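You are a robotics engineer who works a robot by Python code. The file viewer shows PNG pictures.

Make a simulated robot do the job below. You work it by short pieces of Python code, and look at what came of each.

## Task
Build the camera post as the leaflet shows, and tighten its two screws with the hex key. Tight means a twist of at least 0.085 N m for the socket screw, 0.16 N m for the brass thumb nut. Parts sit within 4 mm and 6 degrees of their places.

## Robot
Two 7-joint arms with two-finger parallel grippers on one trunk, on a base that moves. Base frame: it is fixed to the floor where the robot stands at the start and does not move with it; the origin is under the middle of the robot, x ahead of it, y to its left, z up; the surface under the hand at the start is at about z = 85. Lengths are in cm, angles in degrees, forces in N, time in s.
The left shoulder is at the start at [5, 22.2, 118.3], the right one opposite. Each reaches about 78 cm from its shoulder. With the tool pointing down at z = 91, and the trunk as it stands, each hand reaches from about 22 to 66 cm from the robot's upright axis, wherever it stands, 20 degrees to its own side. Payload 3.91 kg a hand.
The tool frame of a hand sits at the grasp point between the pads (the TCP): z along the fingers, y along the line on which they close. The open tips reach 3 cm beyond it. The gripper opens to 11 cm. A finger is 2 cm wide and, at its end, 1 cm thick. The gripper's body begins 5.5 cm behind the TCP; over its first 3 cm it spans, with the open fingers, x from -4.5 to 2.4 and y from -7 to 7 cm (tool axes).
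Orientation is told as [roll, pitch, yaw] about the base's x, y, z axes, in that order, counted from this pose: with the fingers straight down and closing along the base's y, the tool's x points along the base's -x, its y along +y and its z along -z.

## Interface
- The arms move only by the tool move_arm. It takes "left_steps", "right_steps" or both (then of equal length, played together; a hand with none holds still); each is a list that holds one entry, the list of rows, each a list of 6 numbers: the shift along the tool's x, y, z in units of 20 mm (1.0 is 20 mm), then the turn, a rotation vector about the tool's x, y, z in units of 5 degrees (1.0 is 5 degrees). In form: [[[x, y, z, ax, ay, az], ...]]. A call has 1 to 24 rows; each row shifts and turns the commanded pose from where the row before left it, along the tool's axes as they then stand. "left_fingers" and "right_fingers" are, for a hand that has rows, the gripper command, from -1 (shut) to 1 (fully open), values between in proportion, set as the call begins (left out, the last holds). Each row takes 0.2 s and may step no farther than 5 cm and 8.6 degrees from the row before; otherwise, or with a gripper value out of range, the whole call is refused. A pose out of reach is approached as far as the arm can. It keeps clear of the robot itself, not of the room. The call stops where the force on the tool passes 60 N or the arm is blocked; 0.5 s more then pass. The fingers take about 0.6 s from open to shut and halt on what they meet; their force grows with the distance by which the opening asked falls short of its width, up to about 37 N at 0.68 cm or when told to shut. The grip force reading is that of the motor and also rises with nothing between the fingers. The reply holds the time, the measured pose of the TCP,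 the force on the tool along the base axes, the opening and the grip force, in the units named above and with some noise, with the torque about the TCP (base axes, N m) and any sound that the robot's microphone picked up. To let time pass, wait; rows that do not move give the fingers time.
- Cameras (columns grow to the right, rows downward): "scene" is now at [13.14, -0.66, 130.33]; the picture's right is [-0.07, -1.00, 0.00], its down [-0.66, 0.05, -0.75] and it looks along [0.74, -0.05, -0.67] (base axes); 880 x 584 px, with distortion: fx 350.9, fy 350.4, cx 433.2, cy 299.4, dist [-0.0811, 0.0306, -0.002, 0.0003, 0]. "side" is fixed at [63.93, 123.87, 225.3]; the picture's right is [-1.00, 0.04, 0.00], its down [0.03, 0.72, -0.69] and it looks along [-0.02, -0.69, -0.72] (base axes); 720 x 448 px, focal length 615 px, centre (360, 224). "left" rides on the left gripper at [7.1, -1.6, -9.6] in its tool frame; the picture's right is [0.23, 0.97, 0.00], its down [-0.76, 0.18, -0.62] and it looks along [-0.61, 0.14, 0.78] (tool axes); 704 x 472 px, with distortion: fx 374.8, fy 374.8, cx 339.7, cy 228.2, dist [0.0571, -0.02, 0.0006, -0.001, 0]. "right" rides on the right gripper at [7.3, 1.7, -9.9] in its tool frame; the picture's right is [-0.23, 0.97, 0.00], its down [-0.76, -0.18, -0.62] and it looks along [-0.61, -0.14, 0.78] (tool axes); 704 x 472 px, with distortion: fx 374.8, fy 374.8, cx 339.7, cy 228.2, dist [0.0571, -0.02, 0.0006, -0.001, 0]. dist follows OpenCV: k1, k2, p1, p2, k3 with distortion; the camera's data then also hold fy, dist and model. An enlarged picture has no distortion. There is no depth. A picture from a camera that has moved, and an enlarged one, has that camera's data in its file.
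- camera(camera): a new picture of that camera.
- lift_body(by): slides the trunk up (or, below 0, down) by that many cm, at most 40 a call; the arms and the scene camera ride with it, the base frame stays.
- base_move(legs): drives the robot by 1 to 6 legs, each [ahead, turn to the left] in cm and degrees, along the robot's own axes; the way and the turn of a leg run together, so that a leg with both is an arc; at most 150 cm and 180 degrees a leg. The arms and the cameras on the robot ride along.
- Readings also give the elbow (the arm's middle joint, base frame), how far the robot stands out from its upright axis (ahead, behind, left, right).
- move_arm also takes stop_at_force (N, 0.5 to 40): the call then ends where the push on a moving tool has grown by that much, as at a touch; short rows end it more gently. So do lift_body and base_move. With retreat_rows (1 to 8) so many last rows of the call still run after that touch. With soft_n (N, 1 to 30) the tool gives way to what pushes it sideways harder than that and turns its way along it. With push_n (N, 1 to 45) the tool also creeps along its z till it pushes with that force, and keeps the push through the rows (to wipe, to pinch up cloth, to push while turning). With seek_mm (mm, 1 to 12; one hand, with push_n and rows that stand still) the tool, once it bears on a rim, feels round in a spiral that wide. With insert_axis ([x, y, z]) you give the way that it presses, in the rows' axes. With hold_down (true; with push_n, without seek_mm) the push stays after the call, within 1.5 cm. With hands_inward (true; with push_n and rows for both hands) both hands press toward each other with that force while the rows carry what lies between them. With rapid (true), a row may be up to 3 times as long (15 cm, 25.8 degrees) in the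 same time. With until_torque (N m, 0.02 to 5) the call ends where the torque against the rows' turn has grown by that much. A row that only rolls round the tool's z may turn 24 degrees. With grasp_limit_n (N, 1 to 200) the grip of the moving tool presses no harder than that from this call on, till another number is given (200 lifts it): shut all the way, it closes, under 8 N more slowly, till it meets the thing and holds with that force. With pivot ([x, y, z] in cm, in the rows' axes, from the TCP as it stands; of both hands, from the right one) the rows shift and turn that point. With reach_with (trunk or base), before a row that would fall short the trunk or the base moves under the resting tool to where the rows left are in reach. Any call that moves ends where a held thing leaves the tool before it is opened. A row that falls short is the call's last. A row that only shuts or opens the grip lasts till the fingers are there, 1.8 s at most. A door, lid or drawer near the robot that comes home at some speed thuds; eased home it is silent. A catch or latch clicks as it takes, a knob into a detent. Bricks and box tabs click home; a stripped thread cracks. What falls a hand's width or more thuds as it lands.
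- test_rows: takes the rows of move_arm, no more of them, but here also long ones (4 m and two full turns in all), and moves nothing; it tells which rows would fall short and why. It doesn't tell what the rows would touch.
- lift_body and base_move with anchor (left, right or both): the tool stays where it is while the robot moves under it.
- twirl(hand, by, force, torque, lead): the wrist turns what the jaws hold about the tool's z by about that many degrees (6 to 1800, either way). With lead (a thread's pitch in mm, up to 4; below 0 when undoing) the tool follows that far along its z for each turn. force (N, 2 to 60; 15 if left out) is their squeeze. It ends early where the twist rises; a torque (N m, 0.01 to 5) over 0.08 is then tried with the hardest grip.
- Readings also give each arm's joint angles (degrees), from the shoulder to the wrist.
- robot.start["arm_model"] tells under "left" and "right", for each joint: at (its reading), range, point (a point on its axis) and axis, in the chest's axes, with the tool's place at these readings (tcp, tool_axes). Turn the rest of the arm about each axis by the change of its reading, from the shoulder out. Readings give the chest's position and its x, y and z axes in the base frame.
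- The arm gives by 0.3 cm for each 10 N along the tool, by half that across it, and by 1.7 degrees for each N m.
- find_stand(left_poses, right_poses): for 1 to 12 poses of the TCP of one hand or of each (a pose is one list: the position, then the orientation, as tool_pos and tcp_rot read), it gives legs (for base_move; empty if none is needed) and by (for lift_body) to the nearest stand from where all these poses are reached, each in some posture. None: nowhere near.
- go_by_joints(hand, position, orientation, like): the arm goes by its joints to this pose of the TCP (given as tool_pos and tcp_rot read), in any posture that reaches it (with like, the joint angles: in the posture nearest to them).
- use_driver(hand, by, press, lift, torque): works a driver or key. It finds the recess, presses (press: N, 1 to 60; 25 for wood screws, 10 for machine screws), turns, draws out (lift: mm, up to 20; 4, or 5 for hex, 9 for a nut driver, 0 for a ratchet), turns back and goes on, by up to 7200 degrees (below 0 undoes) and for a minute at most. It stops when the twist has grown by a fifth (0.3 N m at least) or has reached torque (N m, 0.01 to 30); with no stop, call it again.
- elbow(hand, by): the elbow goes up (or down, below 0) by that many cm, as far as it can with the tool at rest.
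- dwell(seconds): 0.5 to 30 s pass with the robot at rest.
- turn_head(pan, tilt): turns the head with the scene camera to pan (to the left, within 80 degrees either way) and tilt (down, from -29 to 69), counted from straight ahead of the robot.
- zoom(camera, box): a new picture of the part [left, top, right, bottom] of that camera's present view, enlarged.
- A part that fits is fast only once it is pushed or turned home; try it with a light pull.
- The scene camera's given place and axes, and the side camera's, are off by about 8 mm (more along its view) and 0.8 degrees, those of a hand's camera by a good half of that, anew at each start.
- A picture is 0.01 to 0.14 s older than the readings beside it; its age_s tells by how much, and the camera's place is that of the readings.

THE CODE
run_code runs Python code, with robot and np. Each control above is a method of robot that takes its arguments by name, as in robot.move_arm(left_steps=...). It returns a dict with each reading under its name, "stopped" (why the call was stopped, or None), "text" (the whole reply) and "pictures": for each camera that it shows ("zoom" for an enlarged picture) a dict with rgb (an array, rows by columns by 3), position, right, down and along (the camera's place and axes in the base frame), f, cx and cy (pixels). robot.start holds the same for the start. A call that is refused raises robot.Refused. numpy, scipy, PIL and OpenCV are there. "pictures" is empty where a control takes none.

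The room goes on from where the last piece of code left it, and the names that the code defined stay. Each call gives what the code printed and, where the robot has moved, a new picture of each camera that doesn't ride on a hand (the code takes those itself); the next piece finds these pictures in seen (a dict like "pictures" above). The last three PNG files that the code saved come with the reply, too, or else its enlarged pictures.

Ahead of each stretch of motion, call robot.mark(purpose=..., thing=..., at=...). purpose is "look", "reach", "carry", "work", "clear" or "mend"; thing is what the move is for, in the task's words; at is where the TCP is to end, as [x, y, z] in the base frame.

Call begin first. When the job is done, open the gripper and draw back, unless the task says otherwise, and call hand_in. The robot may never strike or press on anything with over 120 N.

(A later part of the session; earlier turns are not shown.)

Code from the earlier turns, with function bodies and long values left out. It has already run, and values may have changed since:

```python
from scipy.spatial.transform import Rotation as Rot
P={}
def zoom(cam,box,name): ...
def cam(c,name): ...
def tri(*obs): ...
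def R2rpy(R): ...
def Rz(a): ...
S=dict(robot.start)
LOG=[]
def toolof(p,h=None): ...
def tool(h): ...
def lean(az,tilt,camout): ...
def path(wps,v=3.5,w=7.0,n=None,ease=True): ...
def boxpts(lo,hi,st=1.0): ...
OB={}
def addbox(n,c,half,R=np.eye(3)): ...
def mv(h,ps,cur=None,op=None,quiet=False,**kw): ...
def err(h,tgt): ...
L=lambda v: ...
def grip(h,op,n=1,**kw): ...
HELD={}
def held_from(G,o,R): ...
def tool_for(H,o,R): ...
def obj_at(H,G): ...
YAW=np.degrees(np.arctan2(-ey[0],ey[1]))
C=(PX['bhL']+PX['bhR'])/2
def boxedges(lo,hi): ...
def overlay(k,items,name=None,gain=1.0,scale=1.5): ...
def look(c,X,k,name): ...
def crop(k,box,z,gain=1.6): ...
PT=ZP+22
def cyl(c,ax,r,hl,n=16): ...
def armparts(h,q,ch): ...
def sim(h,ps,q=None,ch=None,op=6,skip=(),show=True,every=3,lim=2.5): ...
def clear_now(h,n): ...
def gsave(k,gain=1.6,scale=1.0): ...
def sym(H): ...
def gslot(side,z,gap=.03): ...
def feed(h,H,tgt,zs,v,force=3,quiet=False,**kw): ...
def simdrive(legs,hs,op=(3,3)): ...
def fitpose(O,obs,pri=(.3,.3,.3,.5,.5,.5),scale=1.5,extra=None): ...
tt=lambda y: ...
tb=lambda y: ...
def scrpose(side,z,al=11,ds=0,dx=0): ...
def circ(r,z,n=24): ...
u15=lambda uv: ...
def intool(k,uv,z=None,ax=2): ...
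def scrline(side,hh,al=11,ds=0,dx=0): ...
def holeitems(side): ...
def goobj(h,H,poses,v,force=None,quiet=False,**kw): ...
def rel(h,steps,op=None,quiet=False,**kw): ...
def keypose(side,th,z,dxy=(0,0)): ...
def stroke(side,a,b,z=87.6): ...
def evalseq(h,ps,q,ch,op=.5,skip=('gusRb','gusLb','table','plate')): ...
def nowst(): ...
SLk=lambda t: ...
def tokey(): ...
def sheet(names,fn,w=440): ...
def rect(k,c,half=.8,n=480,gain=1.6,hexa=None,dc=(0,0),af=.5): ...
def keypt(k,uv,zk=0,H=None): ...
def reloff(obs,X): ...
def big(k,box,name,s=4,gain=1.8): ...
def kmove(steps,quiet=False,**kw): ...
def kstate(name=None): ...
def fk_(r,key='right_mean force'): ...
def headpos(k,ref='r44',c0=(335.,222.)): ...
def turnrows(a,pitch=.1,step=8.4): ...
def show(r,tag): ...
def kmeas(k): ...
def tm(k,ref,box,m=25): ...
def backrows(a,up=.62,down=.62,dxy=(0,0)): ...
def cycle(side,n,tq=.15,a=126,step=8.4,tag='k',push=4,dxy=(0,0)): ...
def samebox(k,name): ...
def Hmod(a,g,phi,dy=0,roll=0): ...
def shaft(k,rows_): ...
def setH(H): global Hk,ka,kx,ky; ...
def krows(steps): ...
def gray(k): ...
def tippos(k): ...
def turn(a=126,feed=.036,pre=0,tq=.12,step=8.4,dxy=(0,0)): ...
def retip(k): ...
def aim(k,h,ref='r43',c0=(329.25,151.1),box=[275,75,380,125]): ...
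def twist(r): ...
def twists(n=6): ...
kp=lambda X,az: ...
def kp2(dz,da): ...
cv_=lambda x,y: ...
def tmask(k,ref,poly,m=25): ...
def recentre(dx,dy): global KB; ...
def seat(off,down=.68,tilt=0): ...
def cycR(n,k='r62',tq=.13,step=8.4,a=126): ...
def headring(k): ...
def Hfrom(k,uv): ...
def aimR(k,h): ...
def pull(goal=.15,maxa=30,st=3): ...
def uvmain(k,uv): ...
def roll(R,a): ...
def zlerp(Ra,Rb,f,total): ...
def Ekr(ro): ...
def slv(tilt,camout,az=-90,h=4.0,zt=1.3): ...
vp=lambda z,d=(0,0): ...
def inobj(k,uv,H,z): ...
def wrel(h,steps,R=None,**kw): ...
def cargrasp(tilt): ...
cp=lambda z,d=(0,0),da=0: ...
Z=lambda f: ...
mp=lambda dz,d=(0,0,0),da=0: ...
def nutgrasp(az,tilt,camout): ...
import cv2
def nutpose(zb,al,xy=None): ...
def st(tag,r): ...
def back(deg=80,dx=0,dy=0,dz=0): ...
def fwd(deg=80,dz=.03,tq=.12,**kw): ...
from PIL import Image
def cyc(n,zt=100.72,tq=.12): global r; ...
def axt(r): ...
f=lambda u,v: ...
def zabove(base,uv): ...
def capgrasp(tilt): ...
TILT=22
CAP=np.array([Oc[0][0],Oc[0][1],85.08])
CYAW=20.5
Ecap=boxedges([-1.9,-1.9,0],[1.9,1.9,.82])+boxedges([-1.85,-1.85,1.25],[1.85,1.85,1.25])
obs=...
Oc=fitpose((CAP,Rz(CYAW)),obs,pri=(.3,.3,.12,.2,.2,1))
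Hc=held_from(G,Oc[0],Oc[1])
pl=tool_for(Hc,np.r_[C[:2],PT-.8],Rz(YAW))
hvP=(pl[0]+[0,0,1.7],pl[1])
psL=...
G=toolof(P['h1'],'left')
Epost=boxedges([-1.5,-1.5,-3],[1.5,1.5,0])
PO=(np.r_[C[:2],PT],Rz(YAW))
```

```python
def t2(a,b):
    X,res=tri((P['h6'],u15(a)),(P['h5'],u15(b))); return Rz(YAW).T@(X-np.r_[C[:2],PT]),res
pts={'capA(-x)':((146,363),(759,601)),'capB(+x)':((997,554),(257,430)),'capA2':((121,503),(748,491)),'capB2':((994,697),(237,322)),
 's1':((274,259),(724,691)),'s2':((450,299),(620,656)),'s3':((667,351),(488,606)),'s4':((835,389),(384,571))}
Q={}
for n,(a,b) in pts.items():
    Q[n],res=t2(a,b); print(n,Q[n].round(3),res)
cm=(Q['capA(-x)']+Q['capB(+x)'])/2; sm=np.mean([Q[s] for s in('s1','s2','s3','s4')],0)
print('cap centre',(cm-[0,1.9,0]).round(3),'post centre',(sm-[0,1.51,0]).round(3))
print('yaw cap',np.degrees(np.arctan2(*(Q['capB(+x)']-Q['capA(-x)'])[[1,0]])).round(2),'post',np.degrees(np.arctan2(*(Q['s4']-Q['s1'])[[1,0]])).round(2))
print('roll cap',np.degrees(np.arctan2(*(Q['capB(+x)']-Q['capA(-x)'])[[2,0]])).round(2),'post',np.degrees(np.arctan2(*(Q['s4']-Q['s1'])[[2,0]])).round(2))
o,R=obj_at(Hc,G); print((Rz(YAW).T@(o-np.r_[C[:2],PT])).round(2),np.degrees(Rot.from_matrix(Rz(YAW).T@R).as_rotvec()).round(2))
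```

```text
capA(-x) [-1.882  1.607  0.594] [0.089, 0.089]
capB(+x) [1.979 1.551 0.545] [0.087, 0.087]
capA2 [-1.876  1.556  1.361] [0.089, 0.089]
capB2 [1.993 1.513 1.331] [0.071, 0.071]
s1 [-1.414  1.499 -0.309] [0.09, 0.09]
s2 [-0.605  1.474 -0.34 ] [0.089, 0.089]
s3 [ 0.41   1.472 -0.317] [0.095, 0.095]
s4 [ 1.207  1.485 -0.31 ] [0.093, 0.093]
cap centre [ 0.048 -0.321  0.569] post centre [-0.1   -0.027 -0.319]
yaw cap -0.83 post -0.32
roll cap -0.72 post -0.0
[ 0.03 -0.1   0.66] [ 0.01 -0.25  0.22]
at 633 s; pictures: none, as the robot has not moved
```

```python
dw=Rz(YAW)@np.array([-.14,.28,0])
robot.mark(purpose='carry',thing='black cap',at=L(G[0]+dw+[0,0,-1.45]))
print(S['left_tool_pos'])
r=wrel('left',[dw*.7+[0,0,-.08],dw*.3+[0,0,-.17]]+[[0,0,-.15]]*10,R=G[1],stop_at_force=4)
cam('left','h7'); zoom('left',[255,50,425,220],'h8'); G2=toolof(P['h7'],'left'); print((G2[0]-G[0]).round(2))
overlay('h8',[(obj_at(Hc,G2),Ecap,(255,0,0))],gain=2.0)
look('scene',np.r_[C[:2],PT],7,'h9'); print([l for l in r['text'].split('\n') if 'ound' in l or 'click' in l])
```

```text
[47.86, -36.78, 111.92]
left pos [47.76, -36.48, 110.38] F [0.3, 0.6, 6.2] M [0.03, -0.07, -0.03] open 3.72 grip 29.2 q [86.2, -11.0, -73.2, 62.9, 73.9, -82.4, 10.9] elb [49.87, -1.57, 121.71]
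t 636.3 stopped stopped in row 12 (left hand): the force on the tool changed by as much as was asked; the commanded pose now lies on the row's line, as far along as the tool got chest [13.2, 0.95, 122.83] {"left joints allow a turn about the tool's z of": [180.0, -170.0], 'heard': 'snap', 'stops so far': 1, 'stopped in row 12 (left hand)': "the force on the tool changed by as much as was asked; the commanded pose now lies on the row's line, as far along as the tool got"}
[-0.19  0.27 -1.35]
[]
at 636 s; pictures: scene, side, h7.png, h8_o.png, h9.png
```

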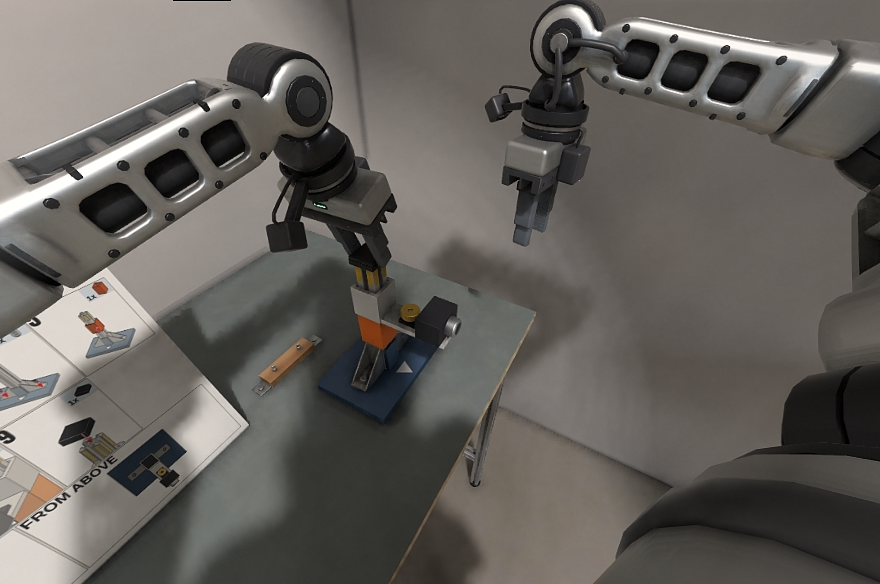

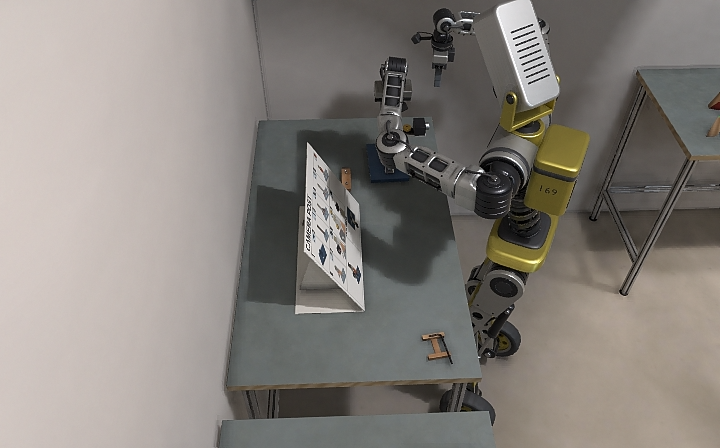

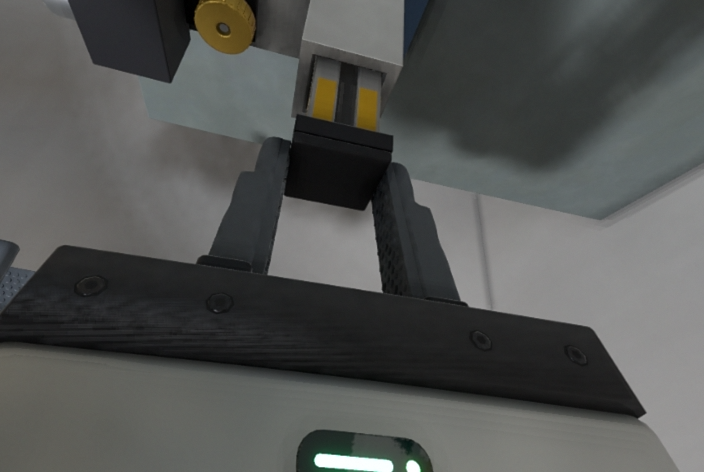

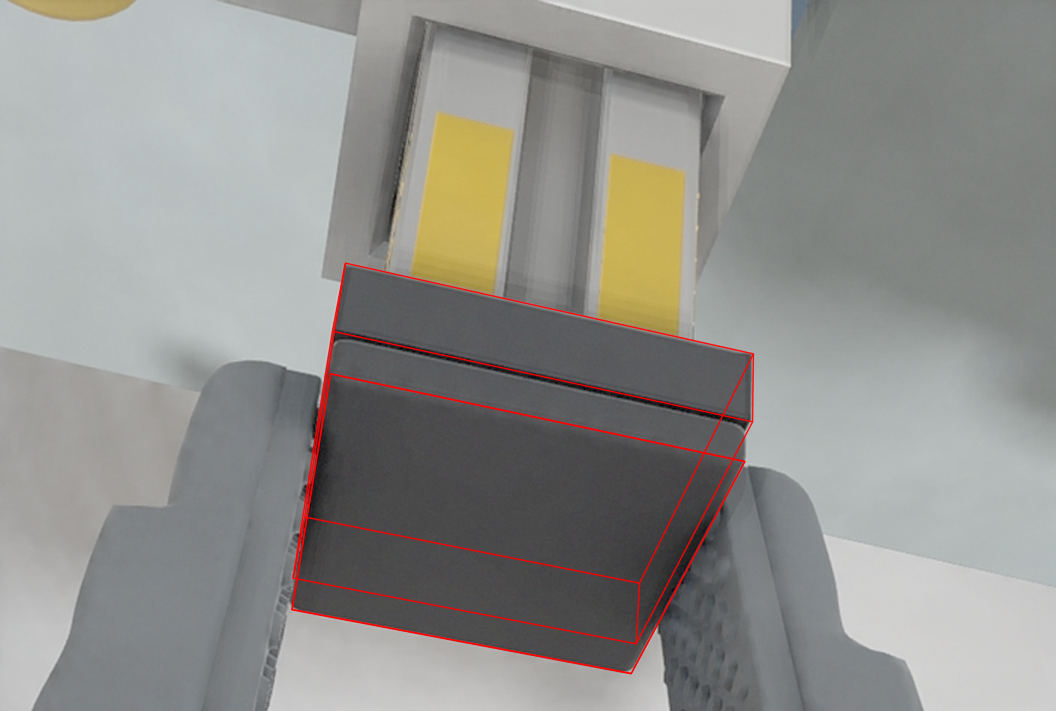

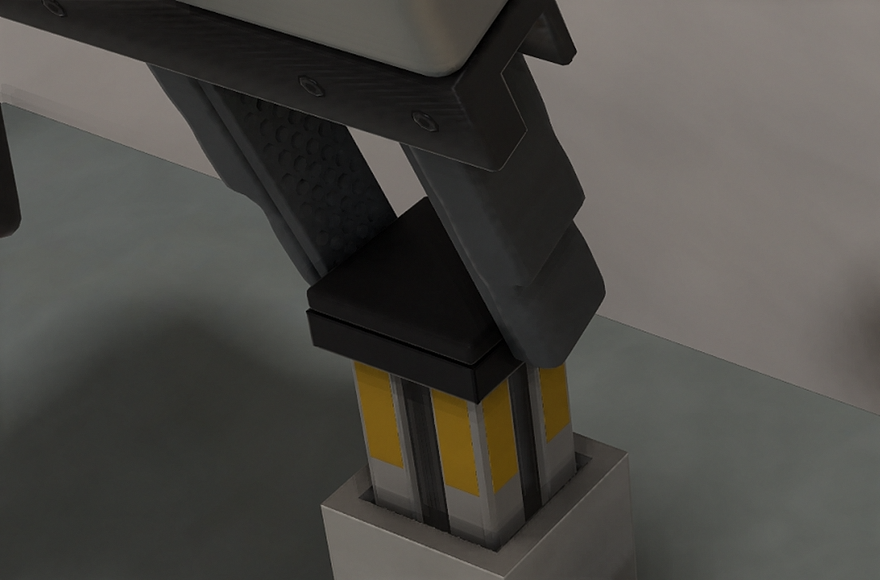

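```python
for l in LOG:
    if l.get('heard'): print(l['time'],l['heard'],l.get('left_tool_pos'),l.get('right_tool_pos'))
print(len(LOG))
```

```text
636.3 snap [47.76, -36.48, 110.38] [30.97, -50.89, 112.07]
266
at 636 s; pictures: none, as the robot has not moved
```

```python
HELD['left']=None
addbox('capon',np.r_[C[:2],PT-.15],[1.9,1.9,.66],Rz(YAW))
G2=tool('left'); zl=G2[1][:,2]
restL=(np.array([48.,-12.,113.]),lean(90,22,True))
psL=path([G2,(G2[0]-zl*3+[0,0.3,0.3],G2[1]),(G2[0]+[0,10,4.2],G2[1]),restL],v=3.5)
sim('left',psL,op=5.4,every=2,lim=3)
robot.mark(purpose='clear',thing='black cap',at=L(restL[0]))
r=grip('left',5.4)
r=mv('left',psL,cur=G2)
look('scene',np.r_[C[:2]-[3,0],98],3,'i1'); look('side',np.r_[C[:2]-[3,0],97],5,'i2'); cam('left','i3')
```

```text
0 [ 47.6 -36.  112.2] [ 88. -10. -72.  64.  75. -84.  12.] elb [ 50.  -1. 123.] err 0.00
2 [ 47.6 -31.3 114.3] [ 88.  -2. -70.  79.  77. -89.  17.] elb [ 53.   2. 123.] err 0.00
4 [ 47.7 -24.6 114.6] [ 86.  10. -68.  96.  80. -92.  22.] elb [ 56.   8. 122.] err 0.00
6 [ 47.8 -18.5 114.2] [ 84.  21. -66. 110.  83. -93.  24.] elb [ 57.  13. 121.] err 0.00
8 [ 48.  -13.1 113.3] [ 81.  31. -64. 120.  85. -93.  23.] elb [ 57.  19. 120.] err 0.00
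9 [ 48. -12. 113.] [ 81.  34. -63. 122.  86. -92.  23.] elb [ 57.  20. 120.] err 0.00
close: {('fing', 'post'): (1.66, 0), ('fing', 'capon'): (0.98, 0)} joint margin (13, 2, 0)
left pos [47.77, -36.55, 110.43] F [0.3, -0.2, -0.3] M [0.01, 0.04, 0.0] open 5.41 grip 0.0 q [85.7, -11.0, -73.2, 62.6, 74.1, -82.4, 10.7] elb [49.96, -1.61, 121.7]
t 637.0 stopped None chest [13.22, 0.91, 123.31] {'left_mean force': [-0.01, -0.07, 0.44], 'right_mean force': [0.15, -0.23, -0.15], "left joints allow a turn about the tool's z of": [180.0, -170.0], 'stops so far': 1}
left pos [48.25, -11.84, 113.03] F [-1.2, -0.2, -1.1] M [0.0, 0.0, 0.01] open 5.41 grip 0.2 q [78.9, 32.9, -60.4, 121.5, 85.9, -94.3, 22.4] elb [57.23, 19.95, 118.43]
t 639.5 stopped None chest [13.05, 1.02, 122.42] {"left joints allow a turn about the tool's z of": [190.0, -150.0], 'stops so far': 1}
at 639 s; pictures: scene, side, i1.png, i2.png, i3.png
```

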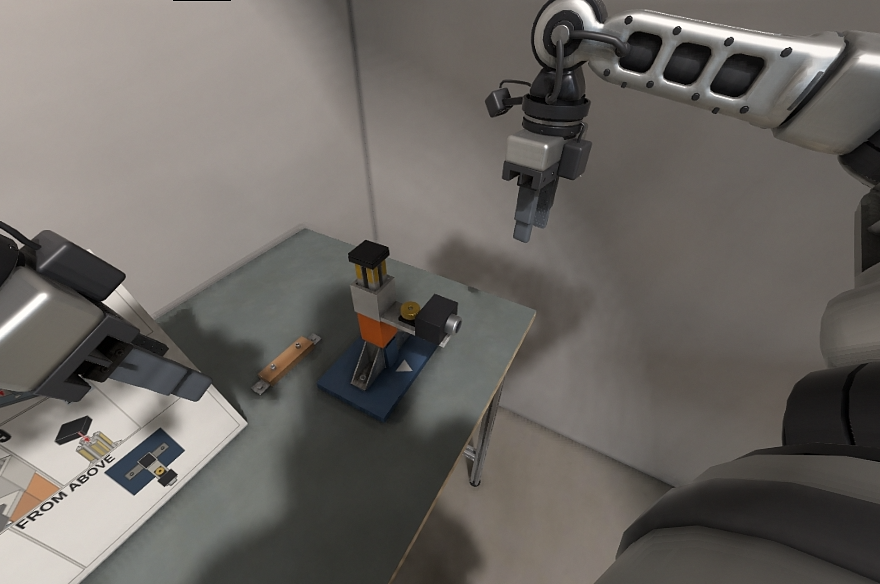

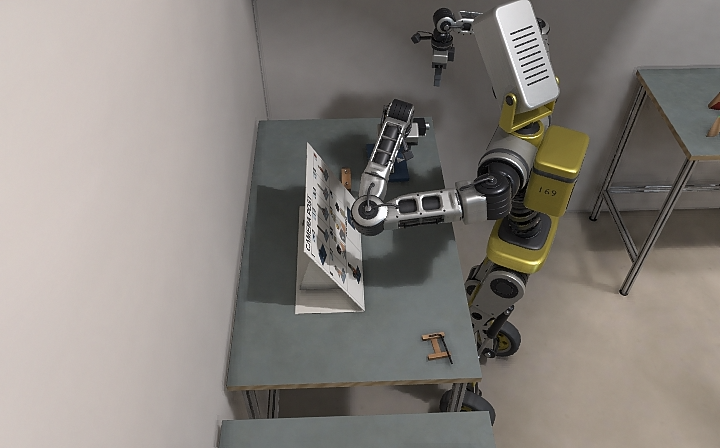

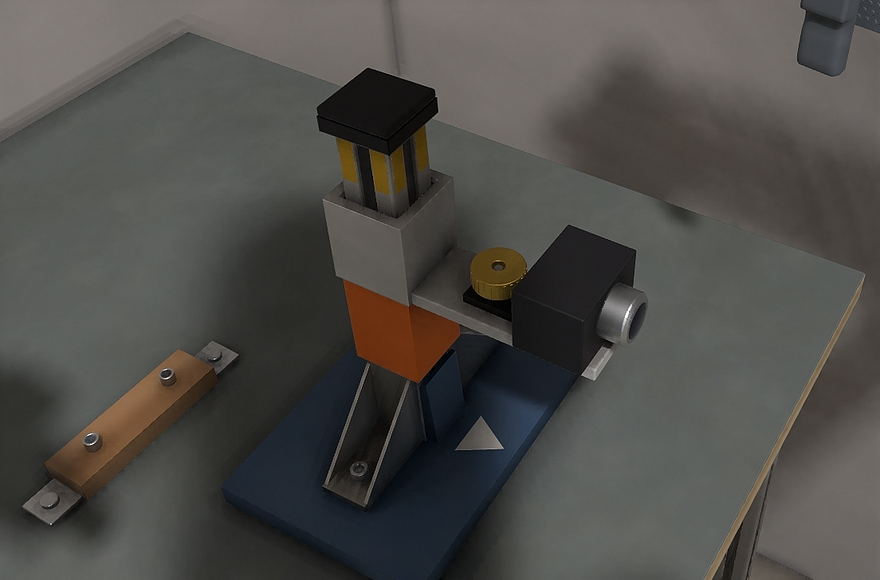

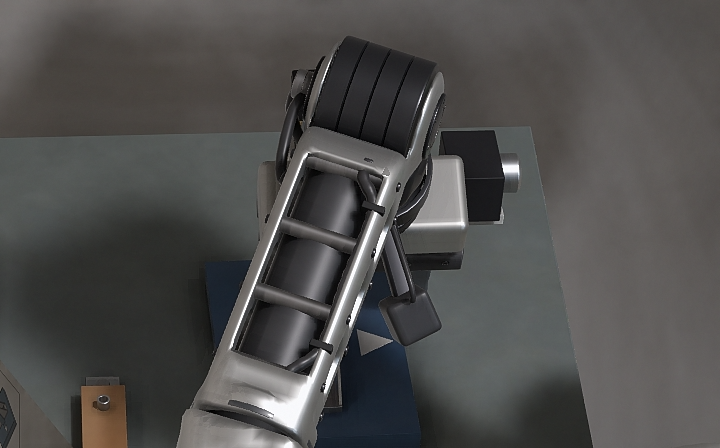

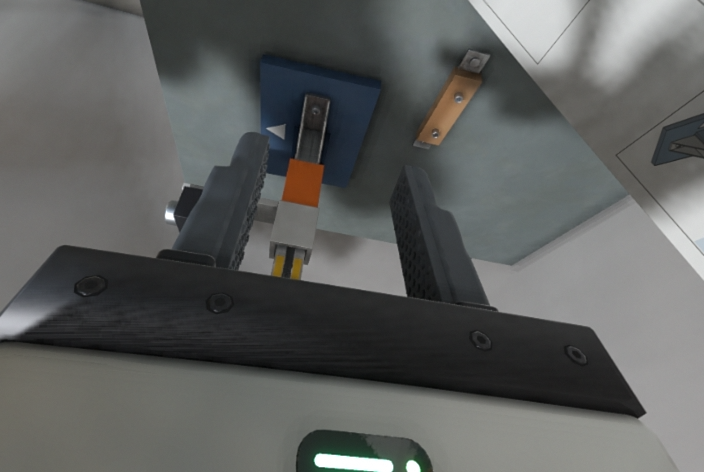

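```python
cam('right','j0')
look('right',np.r_[C[:2]+[0,-5],88],3,'j1'); look('left',np.r_[C[:2]+[0,5],88],4,'j2'); look('scene',np.r_[C[:2]+[-3,0],103],5,'j3'); look('side',[41,37,86],6,'j4'); look('scene',[58.5,-27,86.5],6,'j5')
def tile(ks,name,g=1.5):
    ims=[cv2.resize(np.clip(P[k]['rgb'].astype(float)*g,0,255).astype(np.uint8),(704,470)) for k in ks]
    Image.fromarray(np.vstack([np.hstack(ims[i:i+2]) for i in range(0,len(ims),2)])).save(name)
tile(['j0','j1','j2','j3','j4','j5'],'final.png')
```

```text
at 639 s; pictures: j4.png, j5.png, final.png
```

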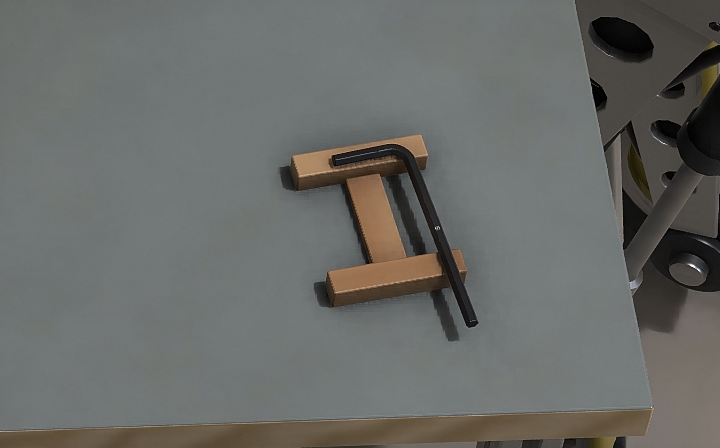

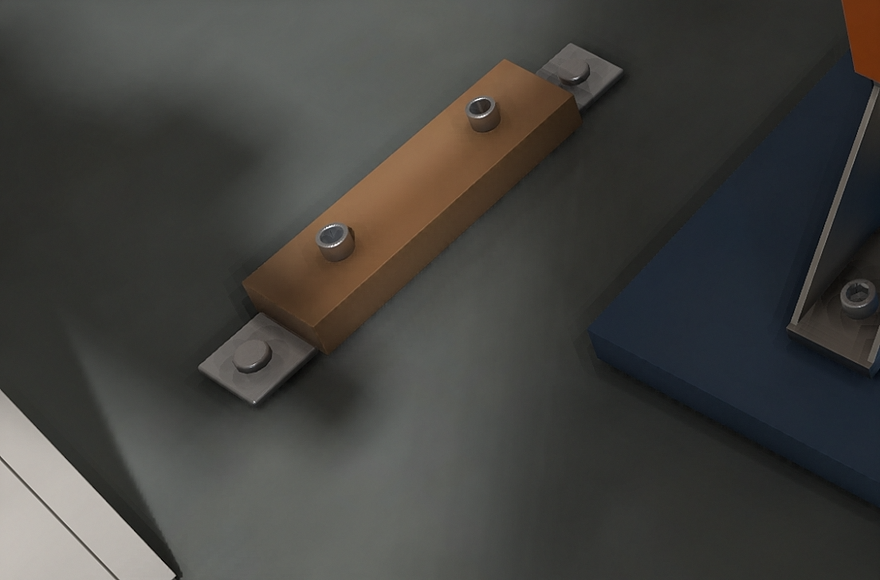

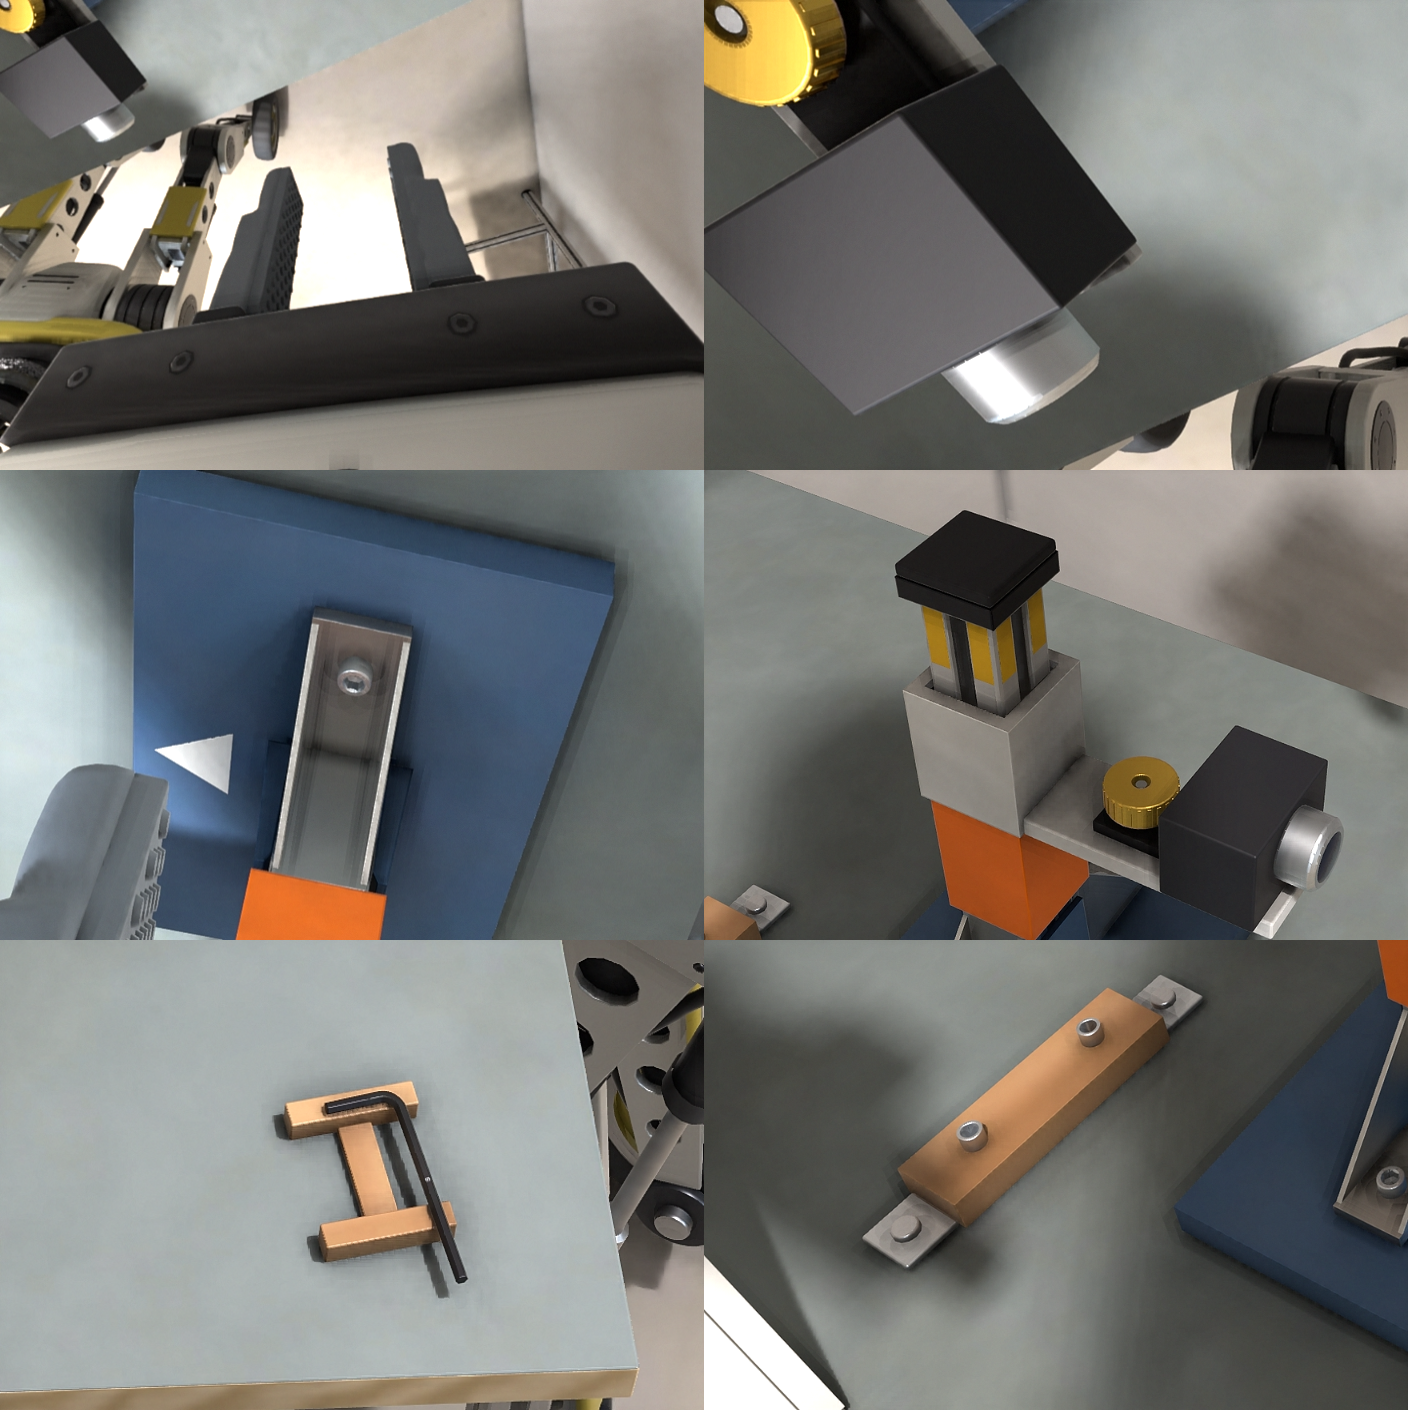

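Request:
hand_in()

```text
Handed in.
```

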